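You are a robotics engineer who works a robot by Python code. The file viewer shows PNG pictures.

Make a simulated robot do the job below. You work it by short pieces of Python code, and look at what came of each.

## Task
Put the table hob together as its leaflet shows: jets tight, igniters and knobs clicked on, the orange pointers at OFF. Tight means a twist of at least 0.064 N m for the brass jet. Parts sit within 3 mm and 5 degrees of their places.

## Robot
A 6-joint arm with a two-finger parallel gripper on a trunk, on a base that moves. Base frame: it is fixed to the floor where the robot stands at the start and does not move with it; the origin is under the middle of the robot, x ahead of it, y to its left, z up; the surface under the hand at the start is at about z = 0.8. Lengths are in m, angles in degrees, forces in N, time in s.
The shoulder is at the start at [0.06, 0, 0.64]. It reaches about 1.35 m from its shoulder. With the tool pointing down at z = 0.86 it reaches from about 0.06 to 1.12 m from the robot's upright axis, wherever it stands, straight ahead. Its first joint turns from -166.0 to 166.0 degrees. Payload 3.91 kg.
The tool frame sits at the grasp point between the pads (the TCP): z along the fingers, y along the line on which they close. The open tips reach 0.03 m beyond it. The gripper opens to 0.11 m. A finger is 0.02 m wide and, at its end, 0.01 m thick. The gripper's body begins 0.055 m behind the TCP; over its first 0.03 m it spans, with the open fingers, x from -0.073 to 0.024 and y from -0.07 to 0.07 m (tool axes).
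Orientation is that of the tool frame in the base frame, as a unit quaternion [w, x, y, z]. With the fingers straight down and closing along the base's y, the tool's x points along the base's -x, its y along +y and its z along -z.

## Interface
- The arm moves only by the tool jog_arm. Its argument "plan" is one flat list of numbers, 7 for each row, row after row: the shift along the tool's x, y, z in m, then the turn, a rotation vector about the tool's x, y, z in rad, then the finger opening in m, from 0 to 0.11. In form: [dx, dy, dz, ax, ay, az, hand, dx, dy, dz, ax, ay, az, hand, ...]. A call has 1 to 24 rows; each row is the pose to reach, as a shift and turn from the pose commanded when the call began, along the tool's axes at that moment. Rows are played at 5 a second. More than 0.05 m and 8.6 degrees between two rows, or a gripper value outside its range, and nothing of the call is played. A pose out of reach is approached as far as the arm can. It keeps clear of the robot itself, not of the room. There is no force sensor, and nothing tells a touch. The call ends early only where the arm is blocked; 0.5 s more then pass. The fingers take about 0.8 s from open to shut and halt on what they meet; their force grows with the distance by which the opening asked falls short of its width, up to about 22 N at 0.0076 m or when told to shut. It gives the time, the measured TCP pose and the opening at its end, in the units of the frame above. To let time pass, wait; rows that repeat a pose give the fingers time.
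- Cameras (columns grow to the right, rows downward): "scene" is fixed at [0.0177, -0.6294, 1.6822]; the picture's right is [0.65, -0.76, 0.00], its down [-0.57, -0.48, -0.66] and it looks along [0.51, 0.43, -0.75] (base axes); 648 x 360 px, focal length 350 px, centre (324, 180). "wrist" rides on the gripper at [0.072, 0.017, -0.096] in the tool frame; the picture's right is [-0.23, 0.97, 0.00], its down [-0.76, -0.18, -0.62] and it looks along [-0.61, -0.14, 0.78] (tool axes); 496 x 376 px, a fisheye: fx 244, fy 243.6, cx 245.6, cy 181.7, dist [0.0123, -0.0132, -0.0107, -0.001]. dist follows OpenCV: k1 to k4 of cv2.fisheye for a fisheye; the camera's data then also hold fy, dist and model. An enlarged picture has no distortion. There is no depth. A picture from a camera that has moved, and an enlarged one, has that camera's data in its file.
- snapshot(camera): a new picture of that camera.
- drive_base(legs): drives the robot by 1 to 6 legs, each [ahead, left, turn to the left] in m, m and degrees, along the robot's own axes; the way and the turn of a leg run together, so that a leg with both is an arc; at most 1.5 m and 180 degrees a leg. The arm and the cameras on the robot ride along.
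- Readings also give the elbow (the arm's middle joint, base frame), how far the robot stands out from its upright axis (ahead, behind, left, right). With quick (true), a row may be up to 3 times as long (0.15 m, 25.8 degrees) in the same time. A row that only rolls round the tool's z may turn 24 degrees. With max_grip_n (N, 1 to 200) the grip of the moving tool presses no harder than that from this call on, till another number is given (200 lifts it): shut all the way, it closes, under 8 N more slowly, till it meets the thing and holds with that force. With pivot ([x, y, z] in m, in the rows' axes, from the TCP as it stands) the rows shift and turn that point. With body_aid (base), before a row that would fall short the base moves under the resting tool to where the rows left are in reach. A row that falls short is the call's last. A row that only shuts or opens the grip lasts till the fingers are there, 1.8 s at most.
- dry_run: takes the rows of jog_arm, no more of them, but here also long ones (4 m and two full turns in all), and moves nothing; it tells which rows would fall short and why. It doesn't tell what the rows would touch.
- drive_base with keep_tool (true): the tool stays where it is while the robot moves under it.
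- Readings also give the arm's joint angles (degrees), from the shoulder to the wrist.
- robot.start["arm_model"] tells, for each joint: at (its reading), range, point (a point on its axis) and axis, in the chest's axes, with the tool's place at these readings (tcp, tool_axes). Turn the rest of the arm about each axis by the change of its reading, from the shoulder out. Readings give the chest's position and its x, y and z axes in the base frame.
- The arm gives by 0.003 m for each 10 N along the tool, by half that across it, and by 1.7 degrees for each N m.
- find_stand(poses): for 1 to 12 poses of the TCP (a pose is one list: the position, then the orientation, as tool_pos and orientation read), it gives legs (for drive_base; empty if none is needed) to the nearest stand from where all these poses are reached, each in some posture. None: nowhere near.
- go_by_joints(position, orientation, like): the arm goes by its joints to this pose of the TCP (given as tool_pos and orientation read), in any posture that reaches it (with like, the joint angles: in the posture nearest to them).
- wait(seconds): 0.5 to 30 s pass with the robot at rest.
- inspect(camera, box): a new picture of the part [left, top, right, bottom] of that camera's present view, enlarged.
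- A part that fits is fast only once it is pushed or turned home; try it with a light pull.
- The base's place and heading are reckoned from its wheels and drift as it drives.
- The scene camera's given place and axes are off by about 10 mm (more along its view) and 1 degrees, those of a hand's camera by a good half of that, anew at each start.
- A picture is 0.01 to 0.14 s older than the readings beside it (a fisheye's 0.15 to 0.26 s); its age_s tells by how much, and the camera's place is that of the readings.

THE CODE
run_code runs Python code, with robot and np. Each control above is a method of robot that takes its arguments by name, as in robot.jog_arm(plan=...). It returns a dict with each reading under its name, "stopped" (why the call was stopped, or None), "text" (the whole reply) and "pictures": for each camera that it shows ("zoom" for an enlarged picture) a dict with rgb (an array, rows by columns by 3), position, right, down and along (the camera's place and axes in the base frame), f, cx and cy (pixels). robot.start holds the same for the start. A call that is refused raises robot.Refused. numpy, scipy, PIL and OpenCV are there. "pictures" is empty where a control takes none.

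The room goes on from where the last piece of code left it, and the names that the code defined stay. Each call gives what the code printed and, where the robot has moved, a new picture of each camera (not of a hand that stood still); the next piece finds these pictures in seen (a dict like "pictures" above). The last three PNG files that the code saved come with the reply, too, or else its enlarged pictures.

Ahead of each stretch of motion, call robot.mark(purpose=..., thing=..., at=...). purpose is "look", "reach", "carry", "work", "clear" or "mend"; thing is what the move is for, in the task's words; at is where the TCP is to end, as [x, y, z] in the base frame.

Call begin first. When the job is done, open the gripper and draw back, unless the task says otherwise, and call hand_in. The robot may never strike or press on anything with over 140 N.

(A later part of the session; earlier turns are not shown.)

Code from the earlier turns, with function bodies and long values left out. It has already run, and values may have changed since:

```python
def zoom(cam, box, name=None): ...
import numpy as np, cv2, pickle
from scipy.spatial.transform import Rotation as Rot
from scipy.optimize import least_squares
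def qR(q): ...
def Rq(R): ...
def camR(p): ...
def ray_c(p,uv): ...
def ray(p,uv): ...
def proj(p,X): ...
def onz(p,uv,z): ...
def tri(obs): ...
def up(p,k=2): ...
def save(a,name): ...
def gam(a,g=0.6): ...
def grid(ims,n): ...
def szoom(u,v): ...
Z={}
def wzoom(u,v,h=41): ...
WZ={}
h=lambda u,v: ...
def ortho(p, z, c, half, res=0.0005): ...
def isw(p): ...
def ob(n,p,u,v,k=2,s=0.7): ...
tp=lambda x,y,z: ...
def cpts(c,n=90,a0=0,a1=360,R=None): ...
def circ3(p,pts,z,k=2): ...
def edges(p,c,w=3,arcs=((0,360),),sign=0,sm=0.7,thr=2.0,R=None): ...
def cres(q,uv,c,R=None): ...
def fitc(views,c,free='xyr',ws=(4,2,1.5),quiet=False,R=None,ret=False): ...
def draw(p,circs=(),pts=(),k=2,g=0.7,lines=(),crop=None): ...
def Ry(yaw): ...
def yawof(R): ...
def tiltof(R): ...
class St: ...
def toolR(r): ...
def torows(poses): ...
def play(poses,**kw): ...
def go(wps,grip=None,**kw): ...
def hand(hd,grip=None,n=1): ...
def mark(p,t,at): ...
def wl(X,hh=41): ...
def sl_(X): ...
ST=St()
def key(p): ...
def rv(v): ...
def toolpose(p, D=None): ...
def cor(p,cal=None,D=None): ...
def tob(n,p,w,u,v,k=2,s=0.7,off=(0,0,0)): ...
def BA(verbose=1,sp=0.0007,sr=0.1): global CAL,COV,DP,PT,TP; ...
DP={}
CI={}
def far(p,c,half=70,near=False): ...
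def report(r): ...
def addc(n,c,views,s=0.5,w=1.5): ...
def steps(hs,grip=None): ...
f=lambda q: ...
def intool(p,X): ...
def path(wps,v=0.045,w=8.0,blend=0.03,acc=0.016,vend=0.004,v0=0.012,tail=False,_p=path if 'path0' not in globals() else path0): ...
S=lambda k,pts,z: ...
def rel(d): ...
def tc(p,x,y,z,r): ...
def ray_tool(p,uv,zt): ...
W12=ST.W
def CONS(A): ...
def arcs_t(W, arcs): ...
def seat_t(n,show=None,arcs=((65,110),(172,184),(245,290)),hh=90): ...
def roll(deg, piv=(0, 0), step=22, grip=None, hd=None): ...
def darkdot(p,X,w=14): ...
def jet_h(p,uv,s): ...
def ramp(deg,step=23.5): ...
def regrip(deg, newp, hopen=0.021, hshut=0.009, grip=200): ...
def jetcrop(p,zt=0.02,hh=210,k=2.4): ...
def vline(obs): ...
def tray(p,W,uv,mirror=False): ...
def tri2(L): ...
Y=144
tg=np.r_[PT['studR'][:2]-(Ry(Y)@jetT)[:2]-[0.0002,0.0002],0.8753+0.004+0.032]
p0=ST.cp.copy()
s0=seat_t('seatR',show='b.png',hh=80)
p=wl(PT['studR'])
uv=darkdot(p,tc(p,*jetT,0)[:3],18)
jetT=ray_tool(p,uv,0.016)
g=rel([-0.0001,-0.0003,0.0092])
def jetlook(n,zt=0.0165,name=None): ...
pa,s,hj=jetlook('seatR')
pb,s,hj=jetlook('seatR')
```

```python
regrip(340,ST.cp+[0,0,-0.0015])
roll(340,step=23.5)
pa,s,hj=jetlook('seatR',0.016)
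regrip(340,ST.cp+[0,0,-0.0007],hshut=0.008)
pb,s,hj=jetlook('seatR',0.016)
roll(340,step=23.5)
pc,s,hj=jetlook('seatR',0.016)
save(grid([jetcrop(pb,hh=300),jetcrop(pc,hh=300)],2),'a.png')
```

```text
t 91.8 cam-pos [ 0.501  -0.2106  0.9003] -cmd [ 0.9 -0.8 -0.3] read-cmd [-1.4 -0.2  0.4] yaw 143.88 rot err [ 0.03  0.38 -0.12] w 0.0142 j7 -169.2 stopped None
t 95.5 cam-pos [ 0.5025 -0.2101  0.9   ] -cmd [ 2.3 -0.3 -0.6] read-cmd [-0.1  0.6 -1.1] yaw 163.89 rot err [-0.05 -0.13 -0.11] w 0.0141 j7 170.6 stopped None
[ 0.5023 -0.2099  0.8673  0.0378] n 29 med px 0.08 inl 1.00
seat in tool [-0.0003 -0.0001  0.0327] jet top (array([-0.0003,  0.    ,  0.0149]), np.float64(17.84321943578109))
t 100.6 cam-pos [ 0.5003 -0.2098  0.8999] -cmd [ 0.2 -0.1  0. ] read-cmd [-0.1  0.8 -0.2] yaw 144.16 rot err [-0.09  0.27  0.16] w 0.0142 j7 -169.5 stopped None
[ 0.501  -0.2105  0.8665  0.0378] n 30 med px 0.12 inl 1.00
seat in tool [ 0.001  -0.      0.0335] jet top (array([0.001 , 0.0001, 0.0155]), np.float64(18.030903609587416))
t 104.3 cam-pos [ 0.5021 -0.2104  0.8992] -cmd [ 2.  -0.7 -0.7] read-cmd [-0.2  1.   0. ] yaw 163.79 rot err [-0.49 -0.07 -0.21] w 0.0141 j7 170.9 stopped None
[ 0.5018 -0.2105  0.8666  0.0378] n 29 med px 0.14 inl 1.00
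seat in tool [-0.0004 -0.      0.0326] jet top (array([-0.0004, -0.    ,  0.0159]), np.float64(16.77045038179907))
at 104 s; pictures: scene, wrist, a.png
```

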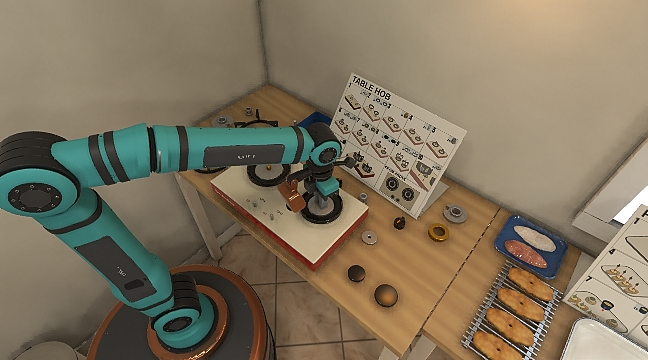

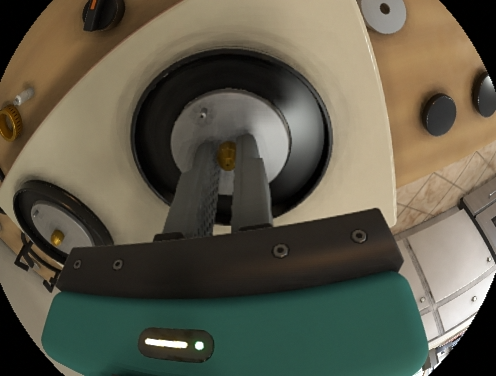

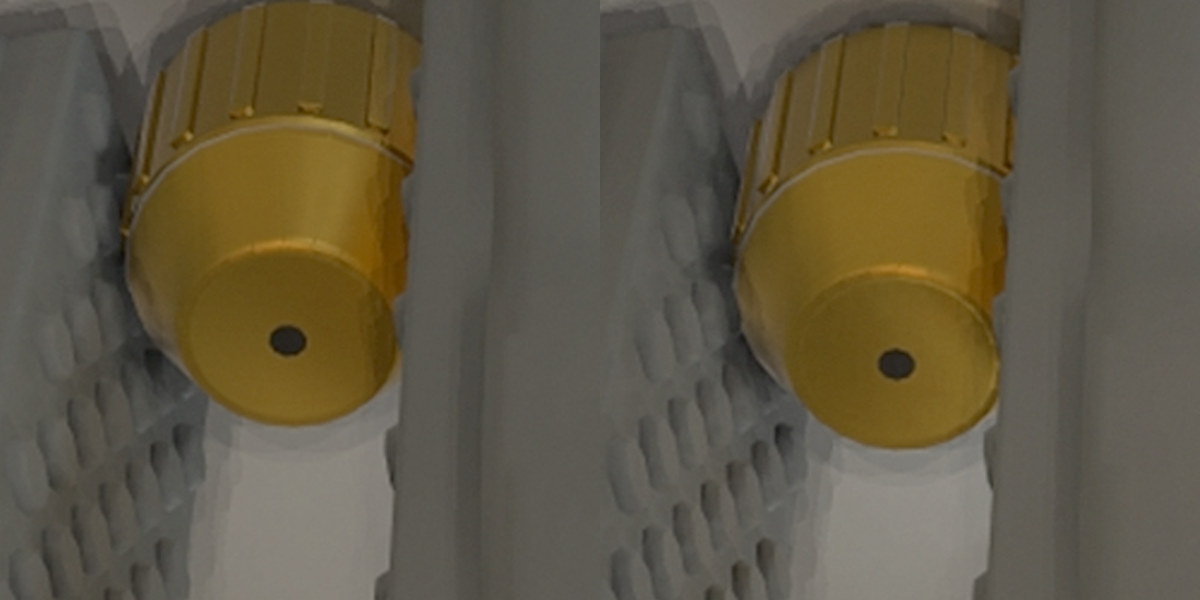

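```python
regrip(146,ST.cp.copy(),hshut=0.008)
pa,s,hj=jetlook('seatR',0.016)
roll(112.25,step=23)
pb,s,hj=jetlook('seatR',0.016)
roll(33.75,step=12)
pc,s,hj=jetlook('seatR',0.016)
save(grid([jetcrop(q,hh=215) for q in (pa,pb,pc)],3),'a.png')
```

```text
t 107.7 cam-pos [ 0.5001 -0.2081  0.8997] -cmd [-0.   1.6 -0.2] read-cmd [-1.7  1.7  1.3] yaw -50.21 rot err [ 0.12 -0.   -0.21] w 0.014 j7 24.7 stopped None
[ 0.501  -0.2091  0.8669  0.0378] n 28 med px 0.19 inl 0.86
seat in tool [-0.0013 -0.      0.0327] jet top (array([-0.0014,  0.    ,  0.0155]), np.float64(17.201525771022812))
t 109.4 cam-pos [ 0.5006 -0.209   0.8997] -cmd [ 0.5  0.7 -0.2] read-cmd [-2.1  0.5  0.4] yaw -162.50 rot err [-0.12 -0.34 -0.25] w 0.0142 j7 136.9 stopped None
[ 0.5011 -0.209   0.8665  0.0378] n 30 med px 0.10 inl 0.97
seat in tool [0.0003 0.     0.0331] jet top (array([ 0.0003, -0.    ,  0.0163]), np.float64(16.835650111554337))
t 110.7 cam-pos [ 0.501  -0.2094  0.8999] -cmd [ 0.8  0.3 -0. ] read-cmd [-1.8  0.8  0.4] yaw 164.18 rot err [-0.16  0.06  0.18] w 0.0142 j7 170.5 stopped None
[ 0.5013 -0.2096  0.8667  0.0378] n 30 med px 0.17 inl 1.00
seat in tool [0.0004 0.     0.0332] jet top (array([ 0.0004, -0.    ,  0.0164]), np.float64(16.773460917495402))
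at 111 s; pictures: scene, wrist, a.png
```

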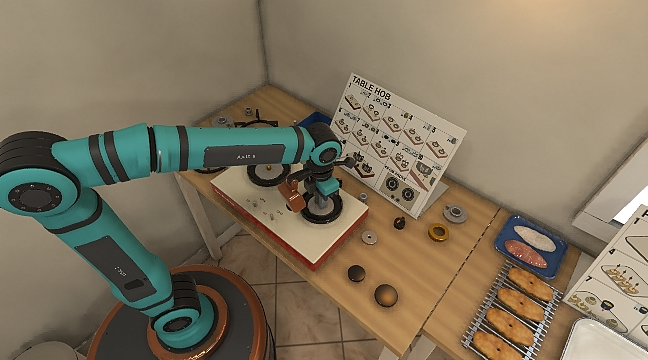

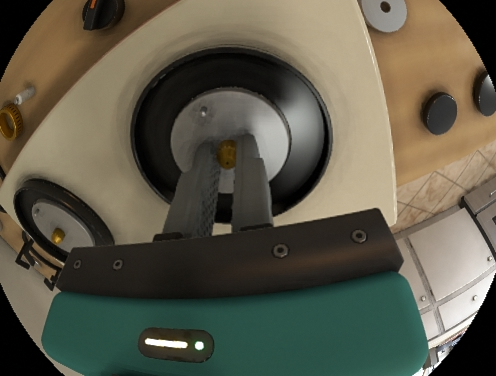

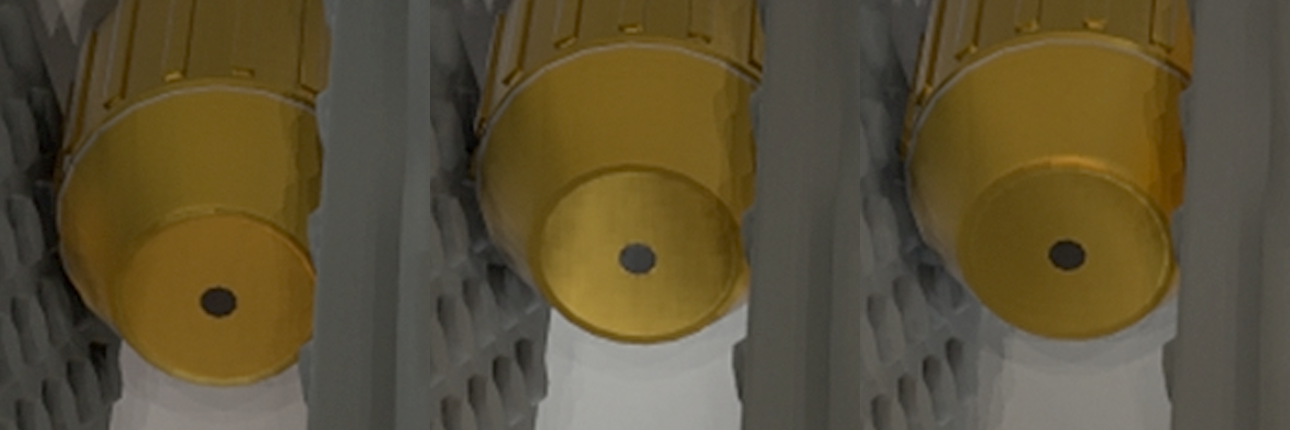

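```python
mark('clear','second brass jet',ST.cp+[0,0,0.04])
hand(0.024)
g=np.r_[PT['ign1'][:2],0.838]
mark('reach','igniter',g)
p0=ST.cp.copy()
go([(p0+[0,0,0.045],),(g+[0,0,0.105],-150),(g+[0,0,0.03],-150)],blend=0.035,tail=True)
W17=ST.W
p=WZ['17i']=wl(PT['ign1']-[0,0,0.012]); WZ['17c']=wl(CI['crS'][:3],50)
I=PT['ign1']
save(draw(p,[np.r_[I,0.003],np.r_[I[:2],0.824,0.006],np.r_[I[:2],0.80,0.006]],[I]),'a.png'); save(draw(WZ['17c'],[CI['crS']]),'b.png')
```

```text
t 111.2 cam-pos [ 0.5013 -0.2091  0.8997] -cmd [ 1.1  0.6 -0.2] read-cmd [-0.8  1.2 -0.2] yaw 164.17 rot err [-0.12  0.13  0.17] w 0.0236 j7 170.5 stopped None
t 114.0 cam-pos [ 0.6458 -0.0316  0.8687] -cmd [1.5 0.8 0.7] read-cmd [0.5 1.4 1.3] yaw -149.94 rot err [-0.11 -0.02  0.06] w 0.0236 j7 147.1 stopped None
at 114 s; pictures: scene, wrist, a.png, b.png
```

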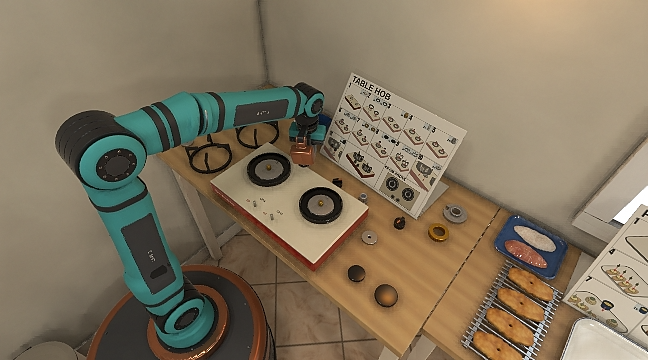

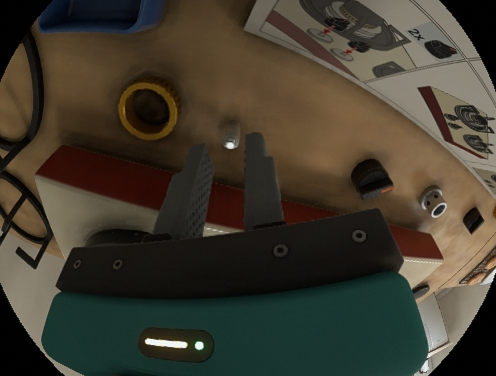

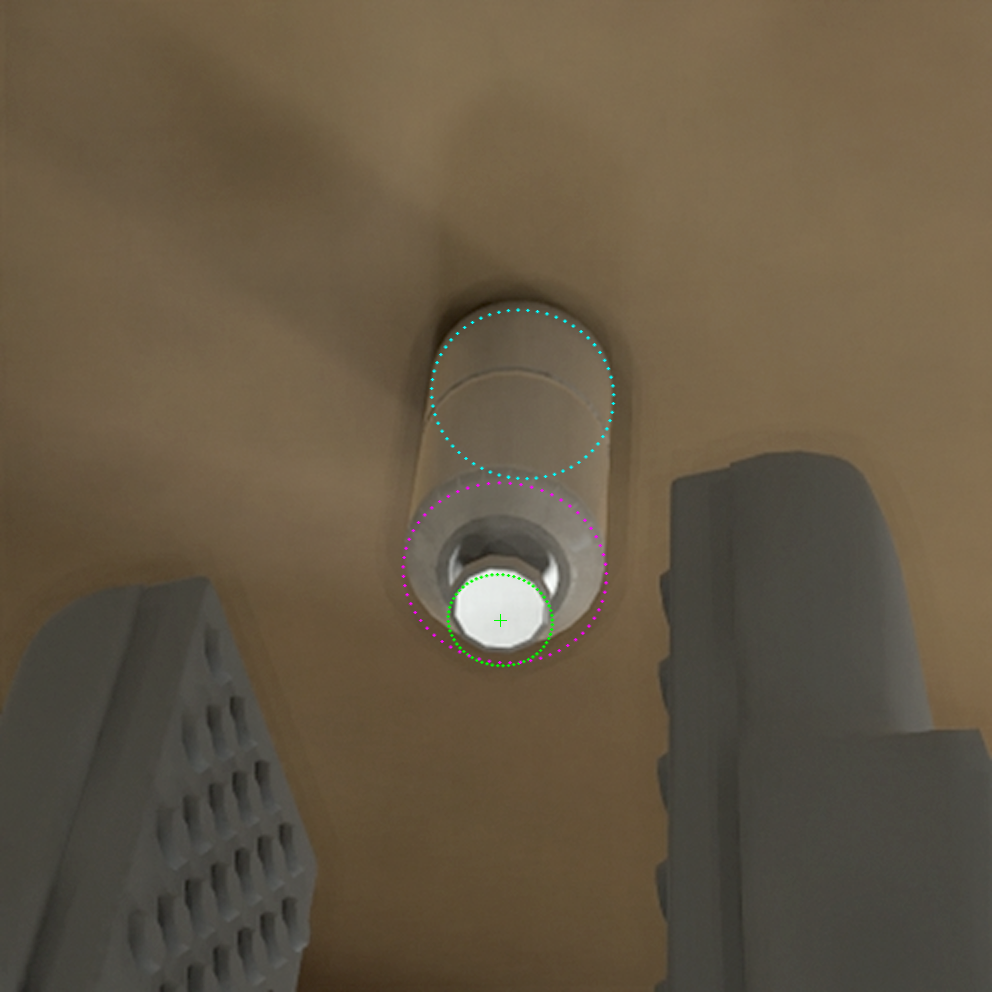

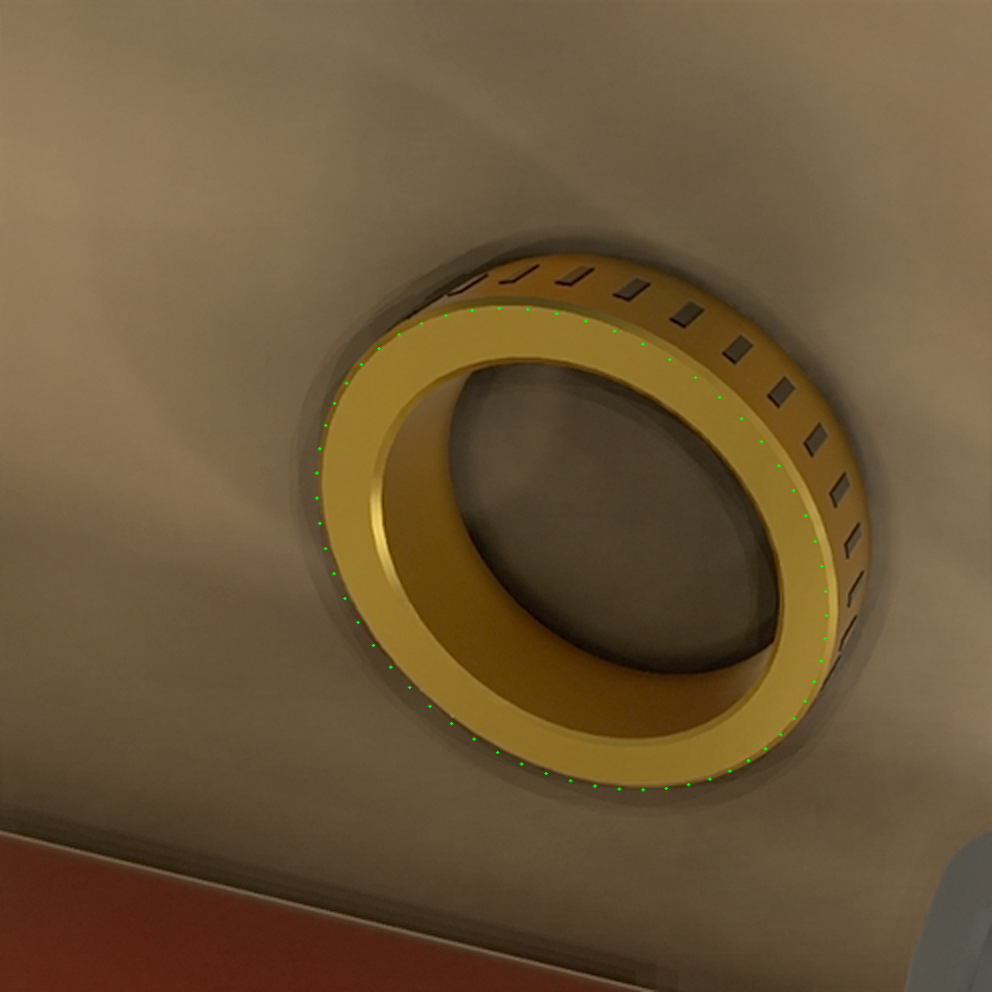

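```python
lib7=r'''
def loc(W,pts=(),circs=(),sp=0.001,sr=0.08,ws=(8,4,2,1.5),cmd=True):
    # pts: (picture, uv, X, sigma m); circs: (picture, circle, edge options); sets this stop's correction
    k=key(W); T0_,R0_=toolpose(W,{}); d=np.zeros(6)
    d0=np.zeros(6)
    if cmd:
        d0[:3]=0.5*Rot.from_matrix(rv(np.radians([0.05,0.05,-0.05]))@ST.cR@R0_.T).as_rotvec(); d0[3:]=0.5*(ST.cp+[0.0004,0.0003,0]-T0_)
    DP[k]=d0.copy()
    for w in ws:
        E=[(p,c,edges(p,c,w,**kw)) for p,c,kw in circs]
        def f(x):
            D={k:x}; r=[(x-d0)/np.r_[[np.radians(sr)]*3,[sp]*3]]
            for p,uv,X,s in pts:
                q=cor(p,None,D); r.append((proj(q,X)[0]-uv)/p['f']*np.linalg.norm(q['position']-X)/s)
            for p,c,e in E:
                if len(e): r.append(cres(cor(p,None,D),e,c)/0.00012*np.sqrt(min(1,6/len(e))))
            return np.concatenate(r)
        so=least_squares(f,DP[k],loss='soft_l1',f_scale=1.0,x_scale=1e-3); DP[k]=so.x
        if not circs: break
    T,R=toolpose(W); print('loc: actual-cmd mm',np.round((T-ST.cp)*1000,2),'corr rot',np.round(np.degrees(so.x[:3]),2),'cost %.1f'%so.cost,'n',[len(e[2]) for e in E])
    return T,R
'''
open('lib7.py','w').write(lib7); exec(lib7)
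p=WZ['17i']; I=PT['ign1']
loc(W17,[(p,np.array([500,609])/2,I,0.0002)],[(WZ['17c'],CI['crS'],dict(arcs=far(WZ['17c'],CI['crS'],80)))])
print(intool(W17,I))
c1=fitc([(p,dict(arcs=far(p,I,85,True)))],np.r_[I[:2],0.8235,0.0059],'zr',ws=(6,3,2)); c2=fitc([(p,dict(arcs=far(p,I,60,True)))],np.r_[I[:2],0.8,c1[3]],'z',ws=(6,3,2)); c3=fitc([(p,dict(arcs=far(p,I,60,True)))],np.r_[I[:2],0.81,c1[3]],'z',ws=(6,3,2))
save(draw(p,[c1,c2,c3],[I]),'a.png')
```

```text
loc: actual-cmd mm [1.45 0.79 1.55] corr rot [ 0.08  0.03 -0.08] cost 1.8 n [52]
[-0.0016 -0.0001  0.0402]
[ 0.6443 -0.0324  0.824   0.0058] n 49 med px 0.44 inl 0.63
[ 0.6443 -0.0324  0.7993  0.0058] n 40 med px 0.53 inl 0.72
[ 0.6443 -0.0324  0.8096  0.0058] n 33 med px 0.39 inl 0.73
at 114 s; pictures: a.png
```

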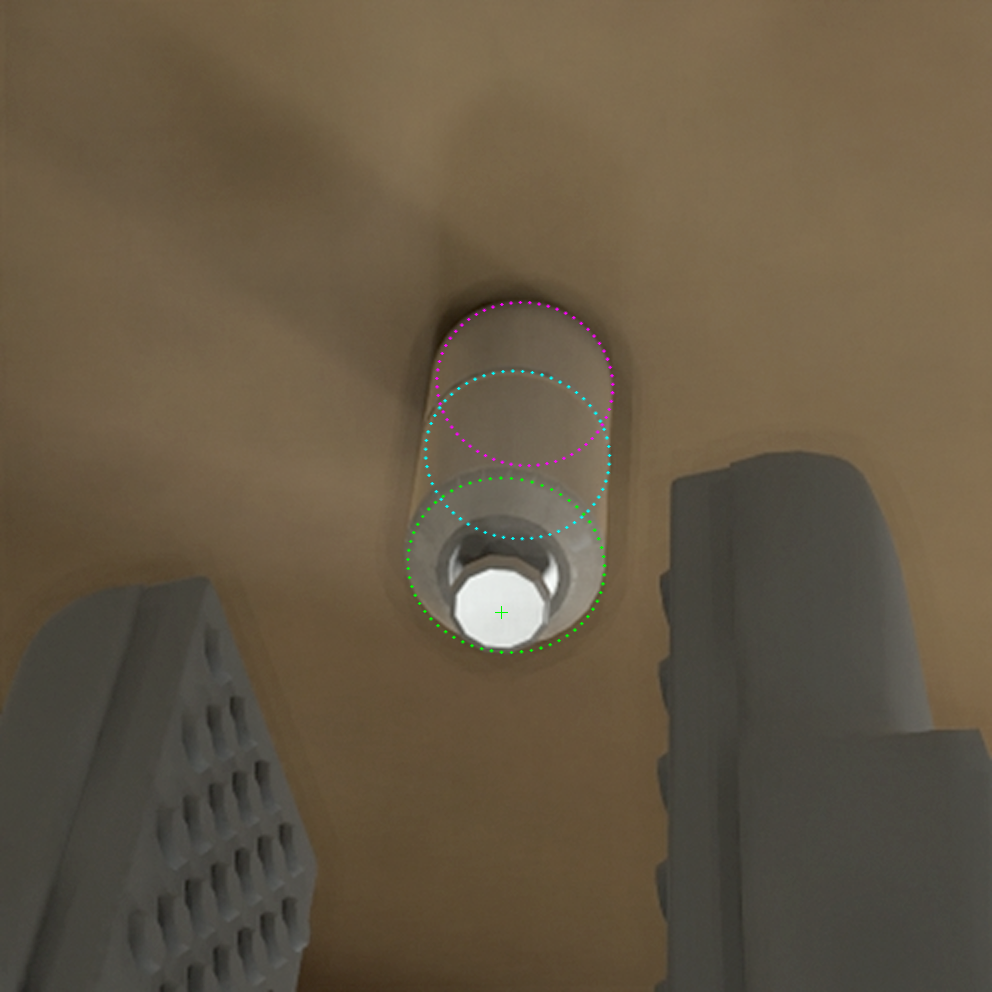

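```python
g=rel([-0.0015,-0.0001,0.0324])
mark('reach','igniter',g)
go([(g+[0,0,0.022],),(g,)],v=0.014,v0=0.006,vend=0.003,blend=0.004)
steps([0.015,0.0072,0.0072])
def ign_draw(p,t,name):
    save(draw(p,[tc(p,*t,0.0028),tc(p,*(t+[0,0,0.0065]),0.0059),tc(p,*(t+[0,0,0.020]),0.0059),tc(p,*(t+[0,0,0.030]),0.0059)]),name)
p=WZ['18i']=wl(tc(ST.W,0,0,0.02,0)[:3]); ign_draw(p,np.array([0,0,0.007]),'a.png')
```

```text
t 115.1 cam-pos [ 0.6444 -0.033   0.8364] -cmd [1.4 0.1 0.8] read-cmd [0.3 1.8 1.8] yaw -149.97 rot err [-0.02 -0.    0.03] w 0.0236 j7 146.9 stopped None
t 116.3 cam-pos [ 0.6449 -0.0323  0.8368] -cmd [1.9 0.8 1.2] read-cmd [0.5 2.1 0.5] yaw -150.02 rot err [-0.15  0.26 -0.02] w 0.0115 j7 147.0 stopped None
at 116 s; pictures: scene, wrist, a.png
```

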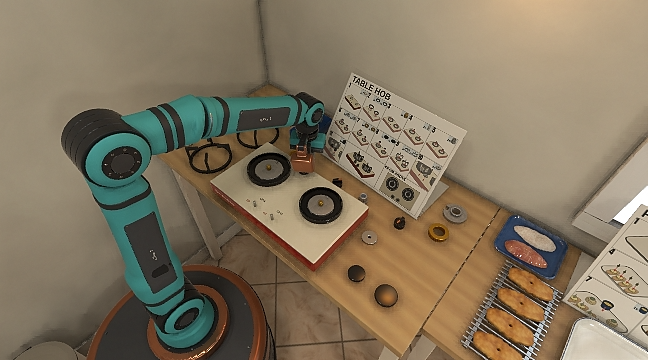

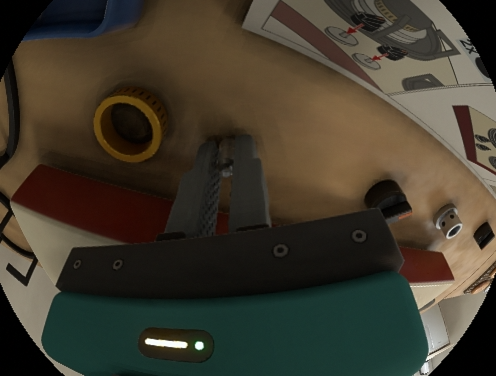

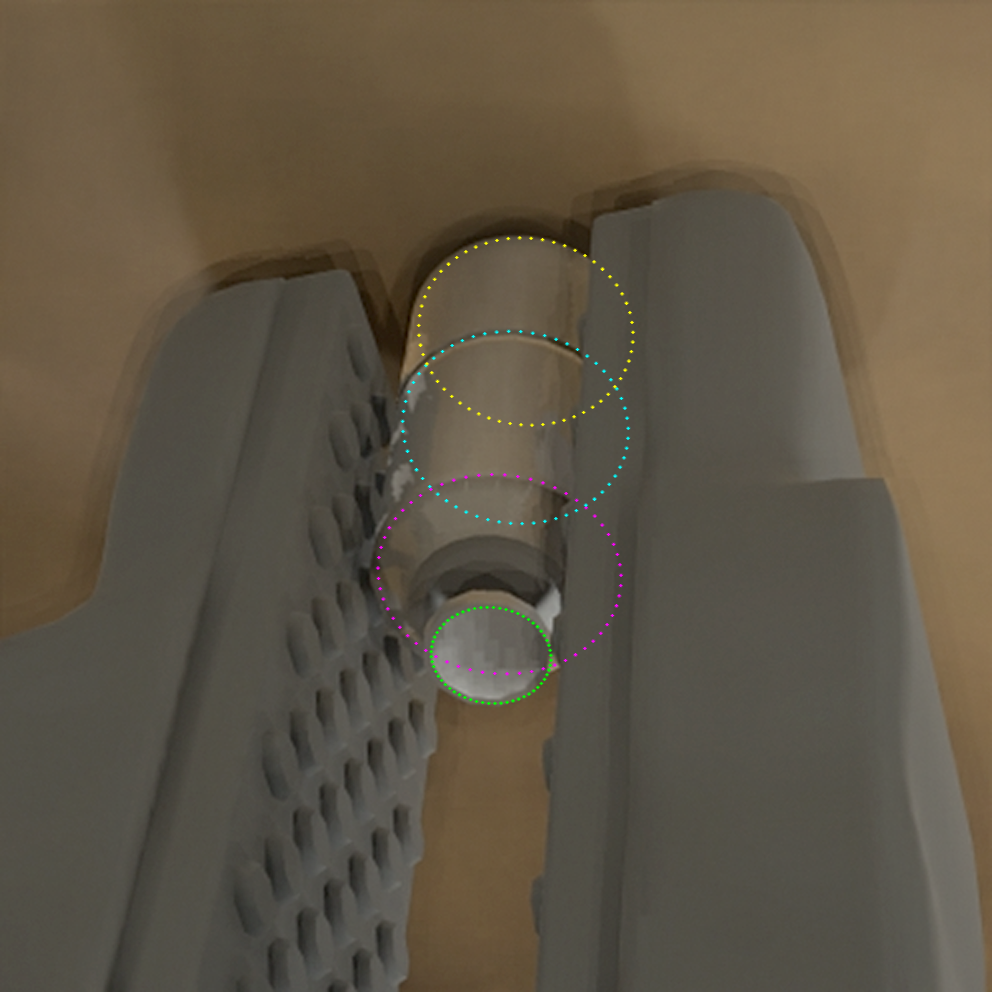

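```python
W18=ST.W; q=wl(CI['crS'][:3],50)
loc(W18,[(p,np.array([487,655])/2,PT['ign1'],0.001)],[(q,CI['crS'],dict(arcs=far(q,CI['crS'],85)))])
zt=intool(W18,PT['ign1'])[2]; ignT=ray_tool(p,np.array([487,655])/2,zt); print(ignT)
def ray_y0(p,uv,y=0):
    T,R=toolpose(p); q=cor(p); o=R.T@(q['position']-T); d=ray(q,uv)[0]@R
    return o+d*(y-o[1])/d[1]
print(ray_y0(p,np.array([487,655])/2))
Y=-160
tg=np.r_[PT['pinR'][:2]-(Ry(Y)@ignT)[:2]-[0.0006,0.0003],0.876+0.005+zt+0.030]
mark('carry','igniter',tg-[0,0,0.0135])
p0=ST.cp.copy()
go([(p0+[0,0,0.108],),(tg+[0,0,0.026],Y),(tg,Y)],v=0.04,acc=0.012,v0=0.006,tail=True)
W19=ST.W
WZ['19s']=wl(CI['seatR'][:3],85); WZ['19i']=wl(tc(ST.W,0,0,0.03,0)[:3])
PT['jetR']=np.r_[PT['studR'][:2],0.8837]; PT['jetL']=np.r_[PT['studL'][:2],0.8837]
save(draw(WZ['19s'],[CI['seatR']],[PT['jetR']]),'a.png'); save(draw(WZ['19i'],[np.r_[PT['pinR'][:2],0.8675,0.002]]),'b.png')
```

```text
loc: actual-cmd mm [ 0.28  0.25 -0.31] corr rot [ 0.1  -0.1  -0.01] cost 1.5 n [56]
[0.0008 0.0001 0.0059]
[0.0005 0.     0.0063]
t 119.1 cam-pos [ 0.5303 -0.2107  0.9173] -cmd [0.2 0.5 0.4] read-cmd [-1.   1.2 -0.1] yaw -160.10 rot err [ 0.06 -0.04 -0.1 ] w 0.0115 j7 135.9 stopped None
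at 119 s; pictures: scene, wrist, a.png, b.png
```

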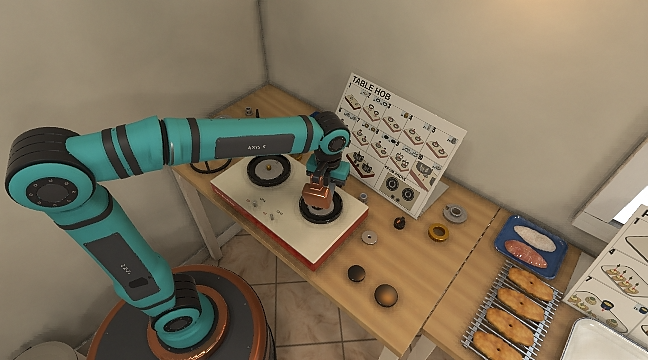

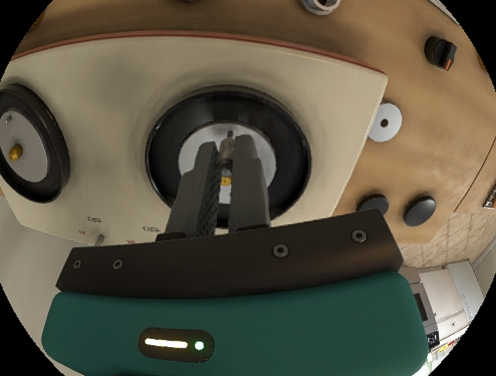

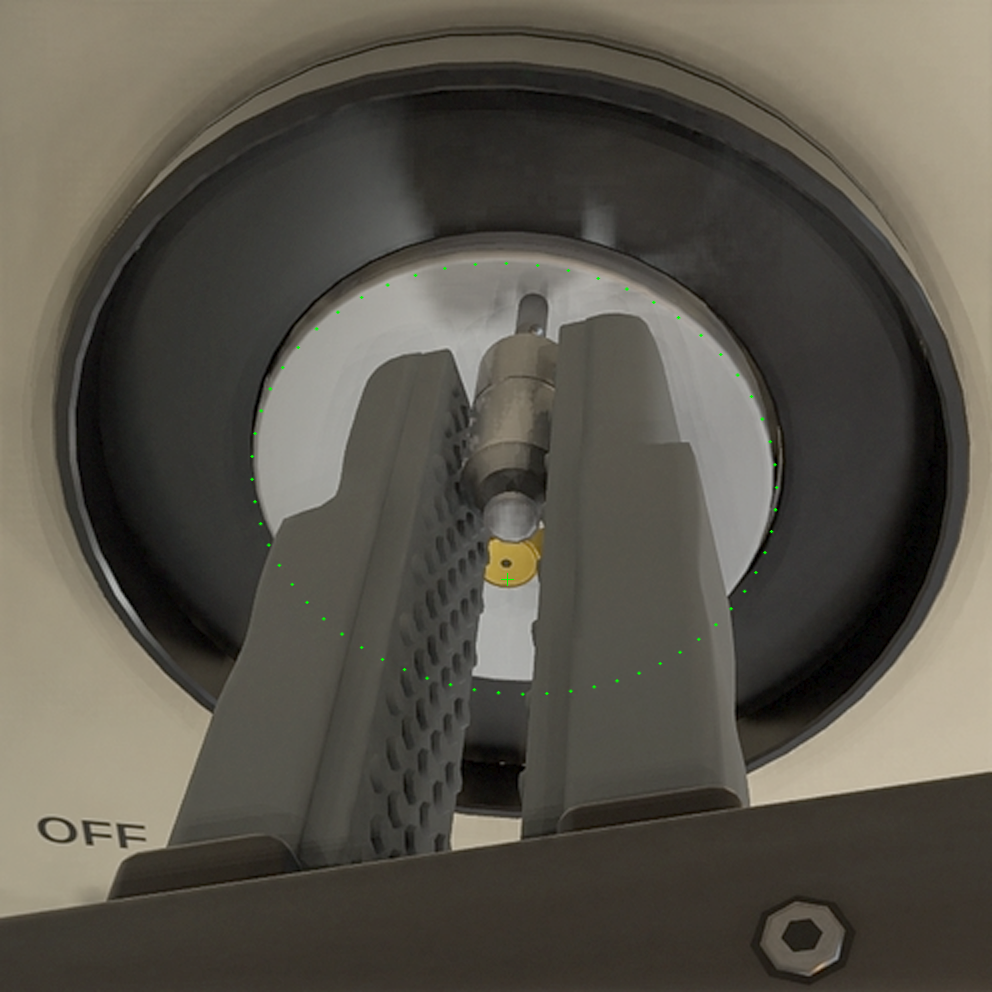

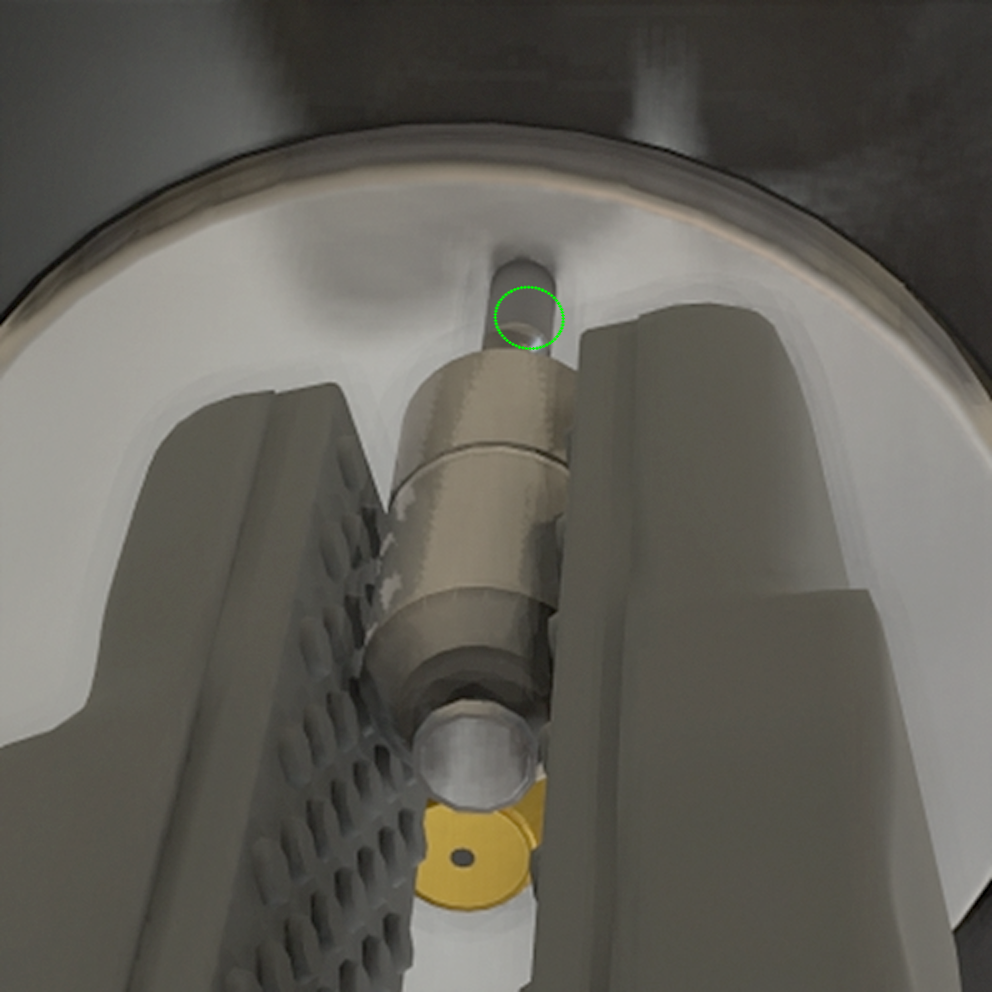

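```python
lib8=r'''
def wl(X,hh=41):
    u=proj(cor(ST.W),X)[0]; u=np.clip(u,hh,[496-hh,376-hh]); p=wzoom(u[0],u[1],hh); p['w']=ST.w; return p
def hidden(p,uv,extra=()):
    if 'w' not in p or not len(uv): return np.zeros(len(uv),bool)
    T,R=toolpose(p); q=cor(p); o=R.T@(q['position']-T); d=ray(q,uv)@R; w=p['w']/2
    B=[([-.026,-.06,-.1],[.026,.06,-.053])]+list(extra)
    for s in(1,-1):
        for y1,z0,z1 in((0.0135,0.0,0.0315),(0.021,-0.06,0.013)):
            ys=sorted([s*(w-0.001),s*(w+y1)]); B.append(([-.0115,ys[0],z0],[.0115,ys[1],z1]))
    m=np.zeros(len(uv),bool)
    for lo,hi in B:
        t0=(np.array(lo)-o)/d; t1=(np.array(hi)-o)/d
        m|=np.minimum(t0,t1).max(1)<np.maximum(t0,t1).min(1)
    return m
if 'edges0' not in globals(): edges0=edges
def edges(p,c,w=3,extra=(),**kw):
    e=edges0(p,c,w,**kw); return e[~hidden(p,e,extra)]
def seatarcs(p,n):
    o=cor(p)['position']; c=CI[n]; dist=np.hypot(*(o[:2]-c[:2])); half=180-np.degrees(np.arccos(min(1,c[3]/dist)))-3
    return dict(arcs=far(p,c,half),sign=-1)
'''
open('lib8.py','w').write(lib8); exec(lib8)
for k in ('19s','19i'): WZ[k]['w']=ST.w
p=WZ['19i']; s=WZ['19s']
loc(W19,[(p,np.array([462,857])/2,PT['jetR'],0.0002)],[(s,CI['seatR'],seatarcs(s,'seatR'))],ws=(10,5,2,1.5))
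pin=intool(W19,PT['pinR']); print('pin in tool',pin,'igniter',ray_tool(p,np.array([475,761])/2,0.006), ray_y0(p,np.array([475,761])/2))
ignT=np.array([0.0007,0,0.006])
save(draw(p,[np.r_[PT['pinR'][:2],0.8675,0.002],tc(p,*(ignT+[0,0,0.0295]),0.0059),tc(p,*(ignT+[0,0,0.020]),0.0059),CI['seatR']],[PT['jetR']]),'a.png'); save(draw(s,[CI['seatR']]),'b.png')
```

```text
loc: actual-cmd mm [-0.31  0.13  3.03] corr rot [-0.    0.04  0.03] cost 3.0 n [9]
pin in tool [0.0018 0.0003 0.044 ] igniter [0.001  0.0001 0.006 ] [0.0007 0.     0.0064]
at 119 s; pictures: a.png, b.png
```

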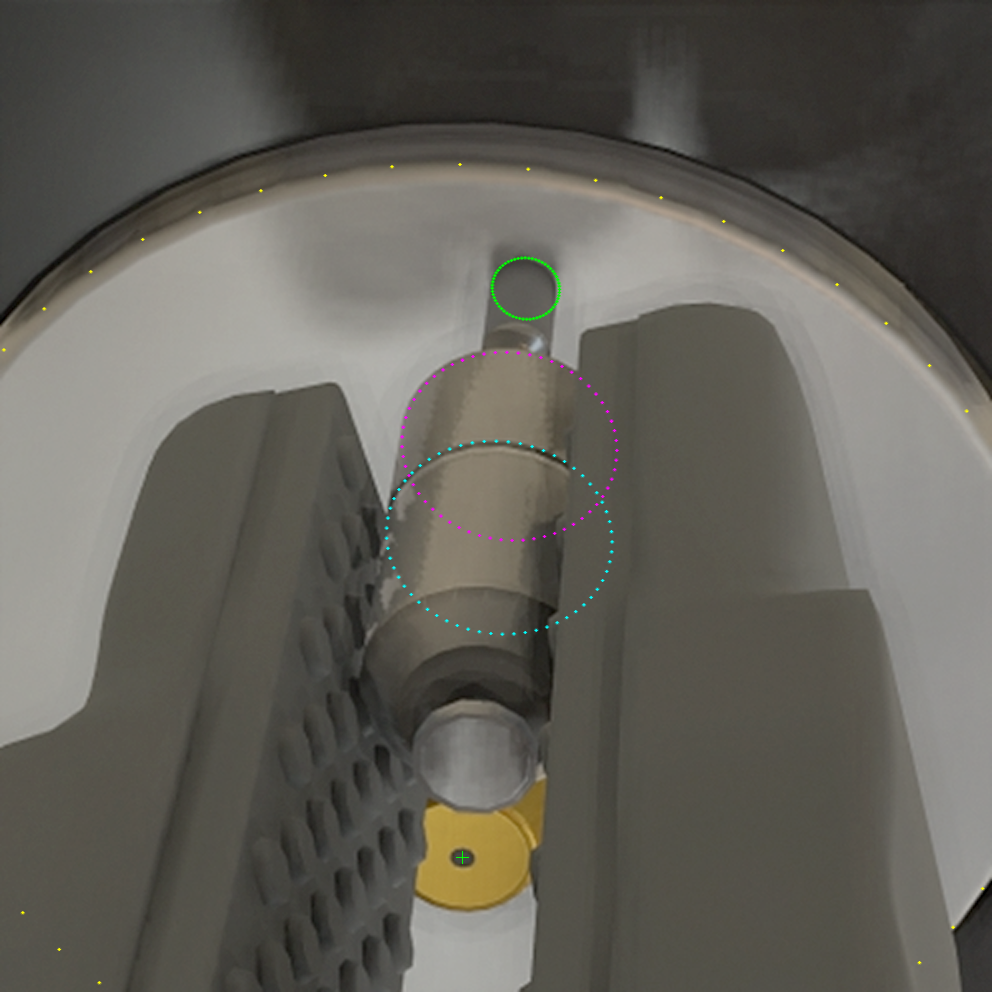

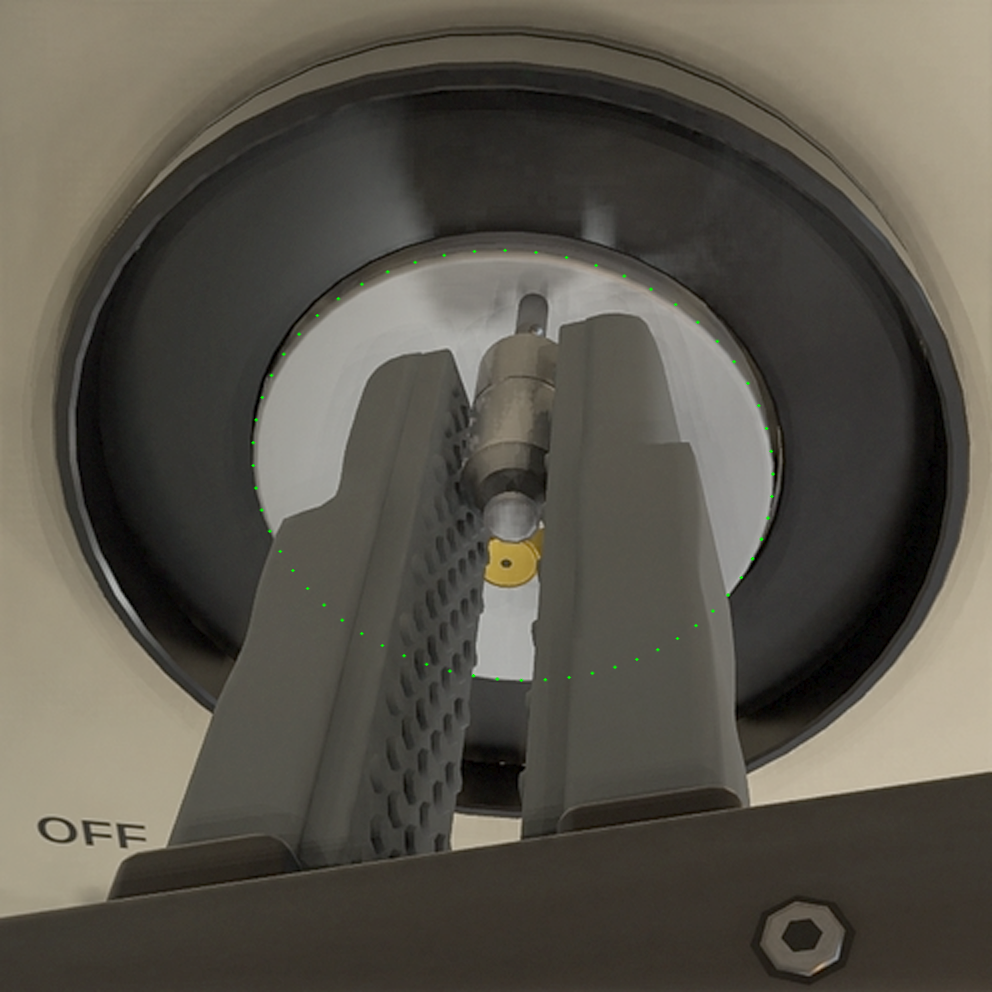

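```python
def settle():
    report(robot.wait(seconds=0.5))
settle(); W=ST.W
s=wl(CI['seatR'][:3],85); p=wl(tc(W,0,0,0.03,0)[:3])
DP[key(W)]=np.zeros(6)
uvj=darkdot(p,PT['jetR'],22); print(uvj*2)
loc(W,[(p,uvj,PT['jetR'],0.0002)],[(s,CI['seatR'],seatarcs(s,'seatR'))],ws=(10,5,2,1.5))
pin=intool(W,PT['pinR']); print('pin in tool',pin)
save(draw(p,[np.r_[PT['pinR'][:2],0.8675,0.002],tc(p,*(ignT+[0,0,0.0295]),0.0059),tc(p,*(ignT+[0,0,0.020]),0.0059),CI['seatR']],[PT['jetR']]),'a.png')
```

```text
t 119.6 cam-pos [ 0.5303 -0.2106  0.9174] -cmd [0.2 0.6 0.4] read-cmd [-1.1  1.3 -0.1] yaw -160.11 rot err [ 0.07 -0.02 -0.11] w 0.0115 j7 135.9 stopped None
[463.2713 895.0309]
loc: actual-cmd mm [0.15 0.41 0.  ] corr rot [-0.01  0.03  0.03] cost 0.6 n [8]
pin in tool [0.0012 0.0004 0.041 ]
at 120 s; pictures: scene, wrist, a.png
```

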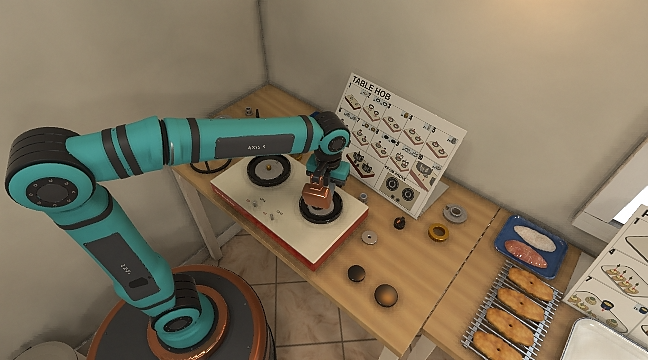

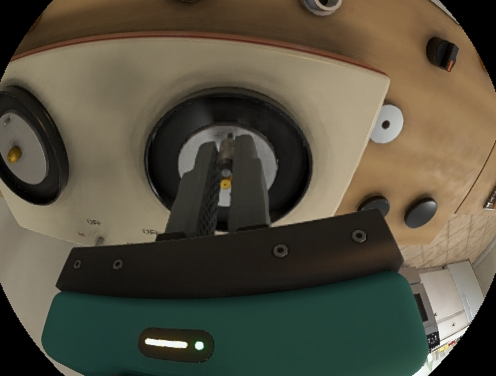

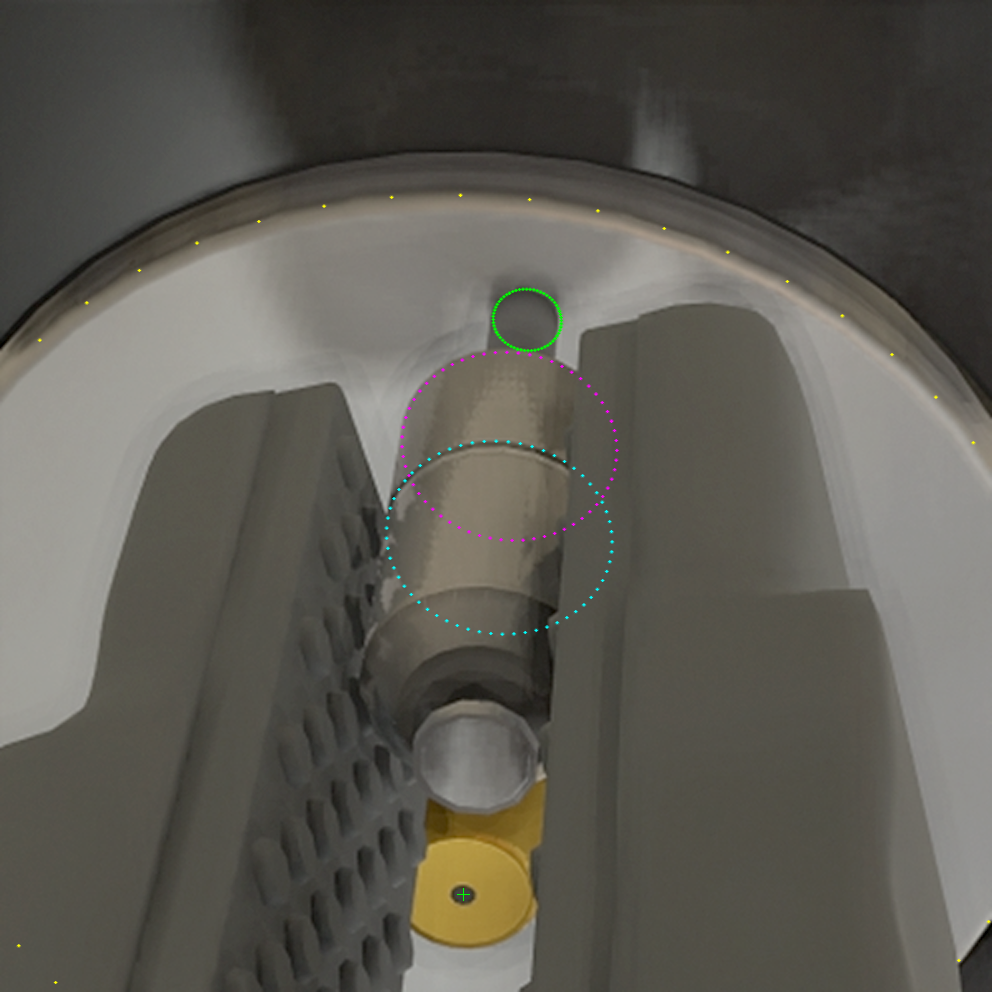

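```python
g=rel([0.0005,0.0003,0.0135+0.0025])
mark('work','igniter',g)
go([(g+[0,0,0.0125],None,0.004),(g,)],v=0.003,v0=0.002,vend=0.0006,blend=0.001,tail=True)
def ignlook(b,name='a.png'):
    W=ST.W; DP[key(W)]=np.zeros(6); n='seat'+b
    s=wl(CI[n][:3],90); p=wl(tc(W,0,0,0.02,0)[:3])
    loc(W,[],[(s,CI[n],seatarcs(s,n))],ws=(12,5,2,1.5))
    try:
        uvj=darkdot(p,PT['jet'+b],12)
        if np.linalg.norm(uvj-proj(cor(p),PT['jet'+b])[0])<6: loc(W,[(p,uvj,PT['jet'+b],0.0002)],[(s,CI[n],seatarcs(s,n))],ws=(12,5,2,1.5))
    except Exception as e: print('no jet',e)
    print('pin in tool',intool(W,PT['pin'+b]),'seat top z_t %.4f'%intool(W,np.r_[PT['pin'+b][:2],0.8675])[2])
    a=draw(p,[np.r_[PT['pin'+b][:2],0.8675+0.0003,0.0059],tc(p,*(ignT+[0,0,0.0295]),0.0059),tc(p,*ignT,0.0028)],[PT['jet'+b]])
    save(np.hstack([a[:,250:750],draw(s,[CI[n]])[:,100:900]]),name); return p
p=ignlook('R')
```

```text
t 121.1 cam-pos [ 0.5301 -0.2106  0.903 ] -cmd [-0.5  0.8  2.1] read-cmd [-2.2  1.9  3.2] yaw -160.12 rot err [ 0.07  0.04 -0.12] w 0.011 j7 136.0 stopped None
loc: actual-cmd mm [0.27 0.38 1.39] corr rot [-0.01  0.    0.04] cost 0.3 n [4]
pin in tool [0.0006 0.     0.0264] seat top z_t 0.0348
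at 121 s; pictures: scene, wrist, a.png
```

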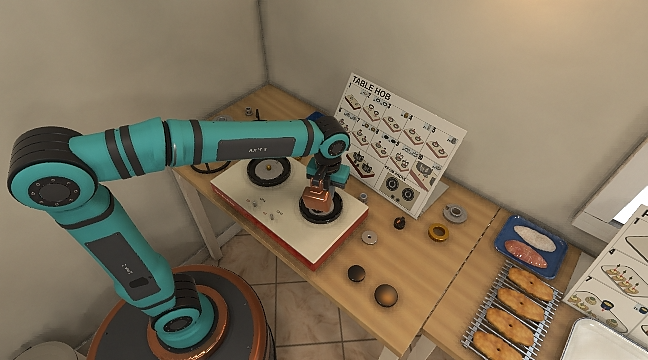

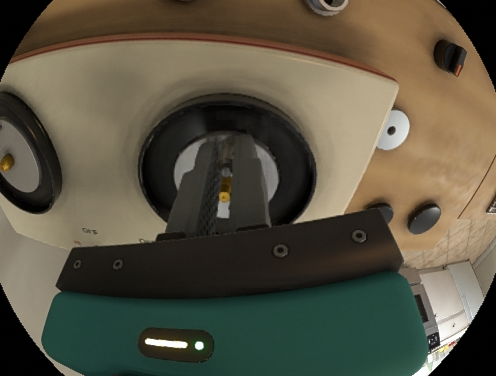

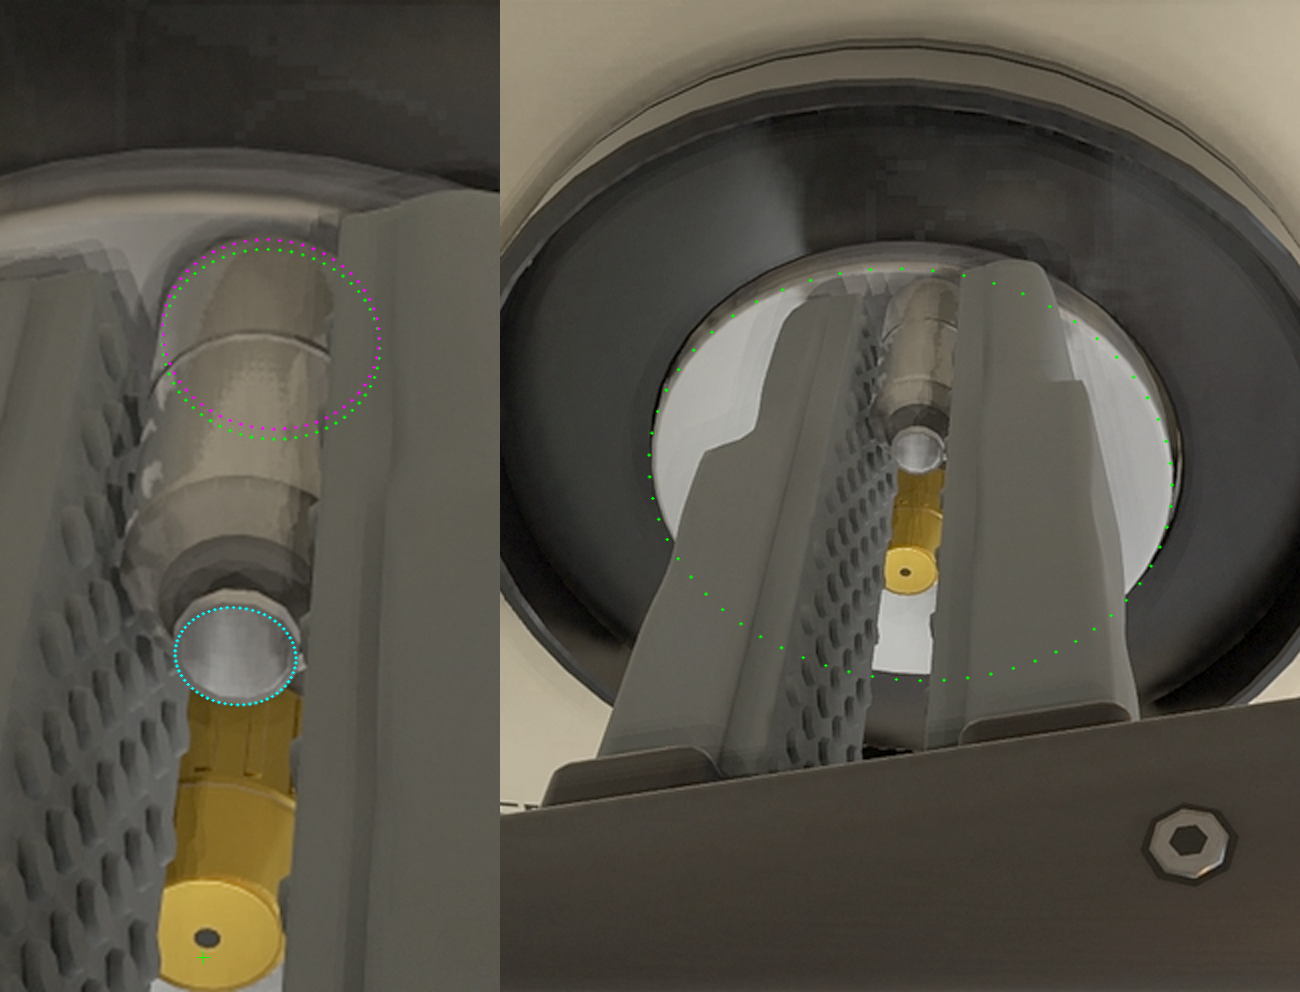

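```python
W=ST.W; s=wl(CI['seatR'][:3],105)
e0=edges0(s,CI['seatR'],4,**seatarcs(s,'seatR')); m=hidden(s,e0); print(len(e0),m.sum(),seatarcs(s,'seatR'))
im=draw(s,[CI['seatR']])
for u,k in zip(e0,m): cv2.circle(im,tuple((u*2).astype(int)),3,(255,0,0) if k else (0,128,255),1)
save(im,'a.png')
# register the placed rings as landmarks
Z['R20']=szoom(320,206); Z['L20']=szoom(269,170)
CI['trL']=fitc([(Z['L20'],dict(arcs=far(Z['L20'],CI['seatL'],85),sign=1)),(WZ['12s'],dict(arcs=arcs_t(W12,((100,130),(225,250))),sign=1))],np.r_[CI['seatL'][:2],0.8739,0.0695],'xyr')
CI['trR']=fitc([(WZ['19s'],dict(arcs=far(WZ['19s'],CI['seatR'],95),sign=1))],np.r_[CI['seatR'][:2],0.8739,0.0638],'xy')
c=CI['trR']; CI['tbR']=fitc([(WZ['19s'],dict(arcs=far(WZ['19s'],c,45,True),sign=1))],np.r_[c[:2],0.8605,0.0638],'z')
save(draw(WZ['19s'],[CI['trR'],CI['tbR']]),'b.png')
```

```text
41 38 {'arcs': ((np.float64(71.84794381952861), np.float64(286.20614210995257)),), 'sign': -1}
[0.5036 0.0095 0.8739 0.0696] n 38 med px 0.28 inl 0.95
[ 0.5015 -0.2109  0.8739  0.0638] n 24 med px 0.34 inl 0.79
[ 0.5015 -0.2109  0.8627  0.0638] n 27 med px 0.22 inl 0.81
at 121 s; pictures: a.png, b.png
```

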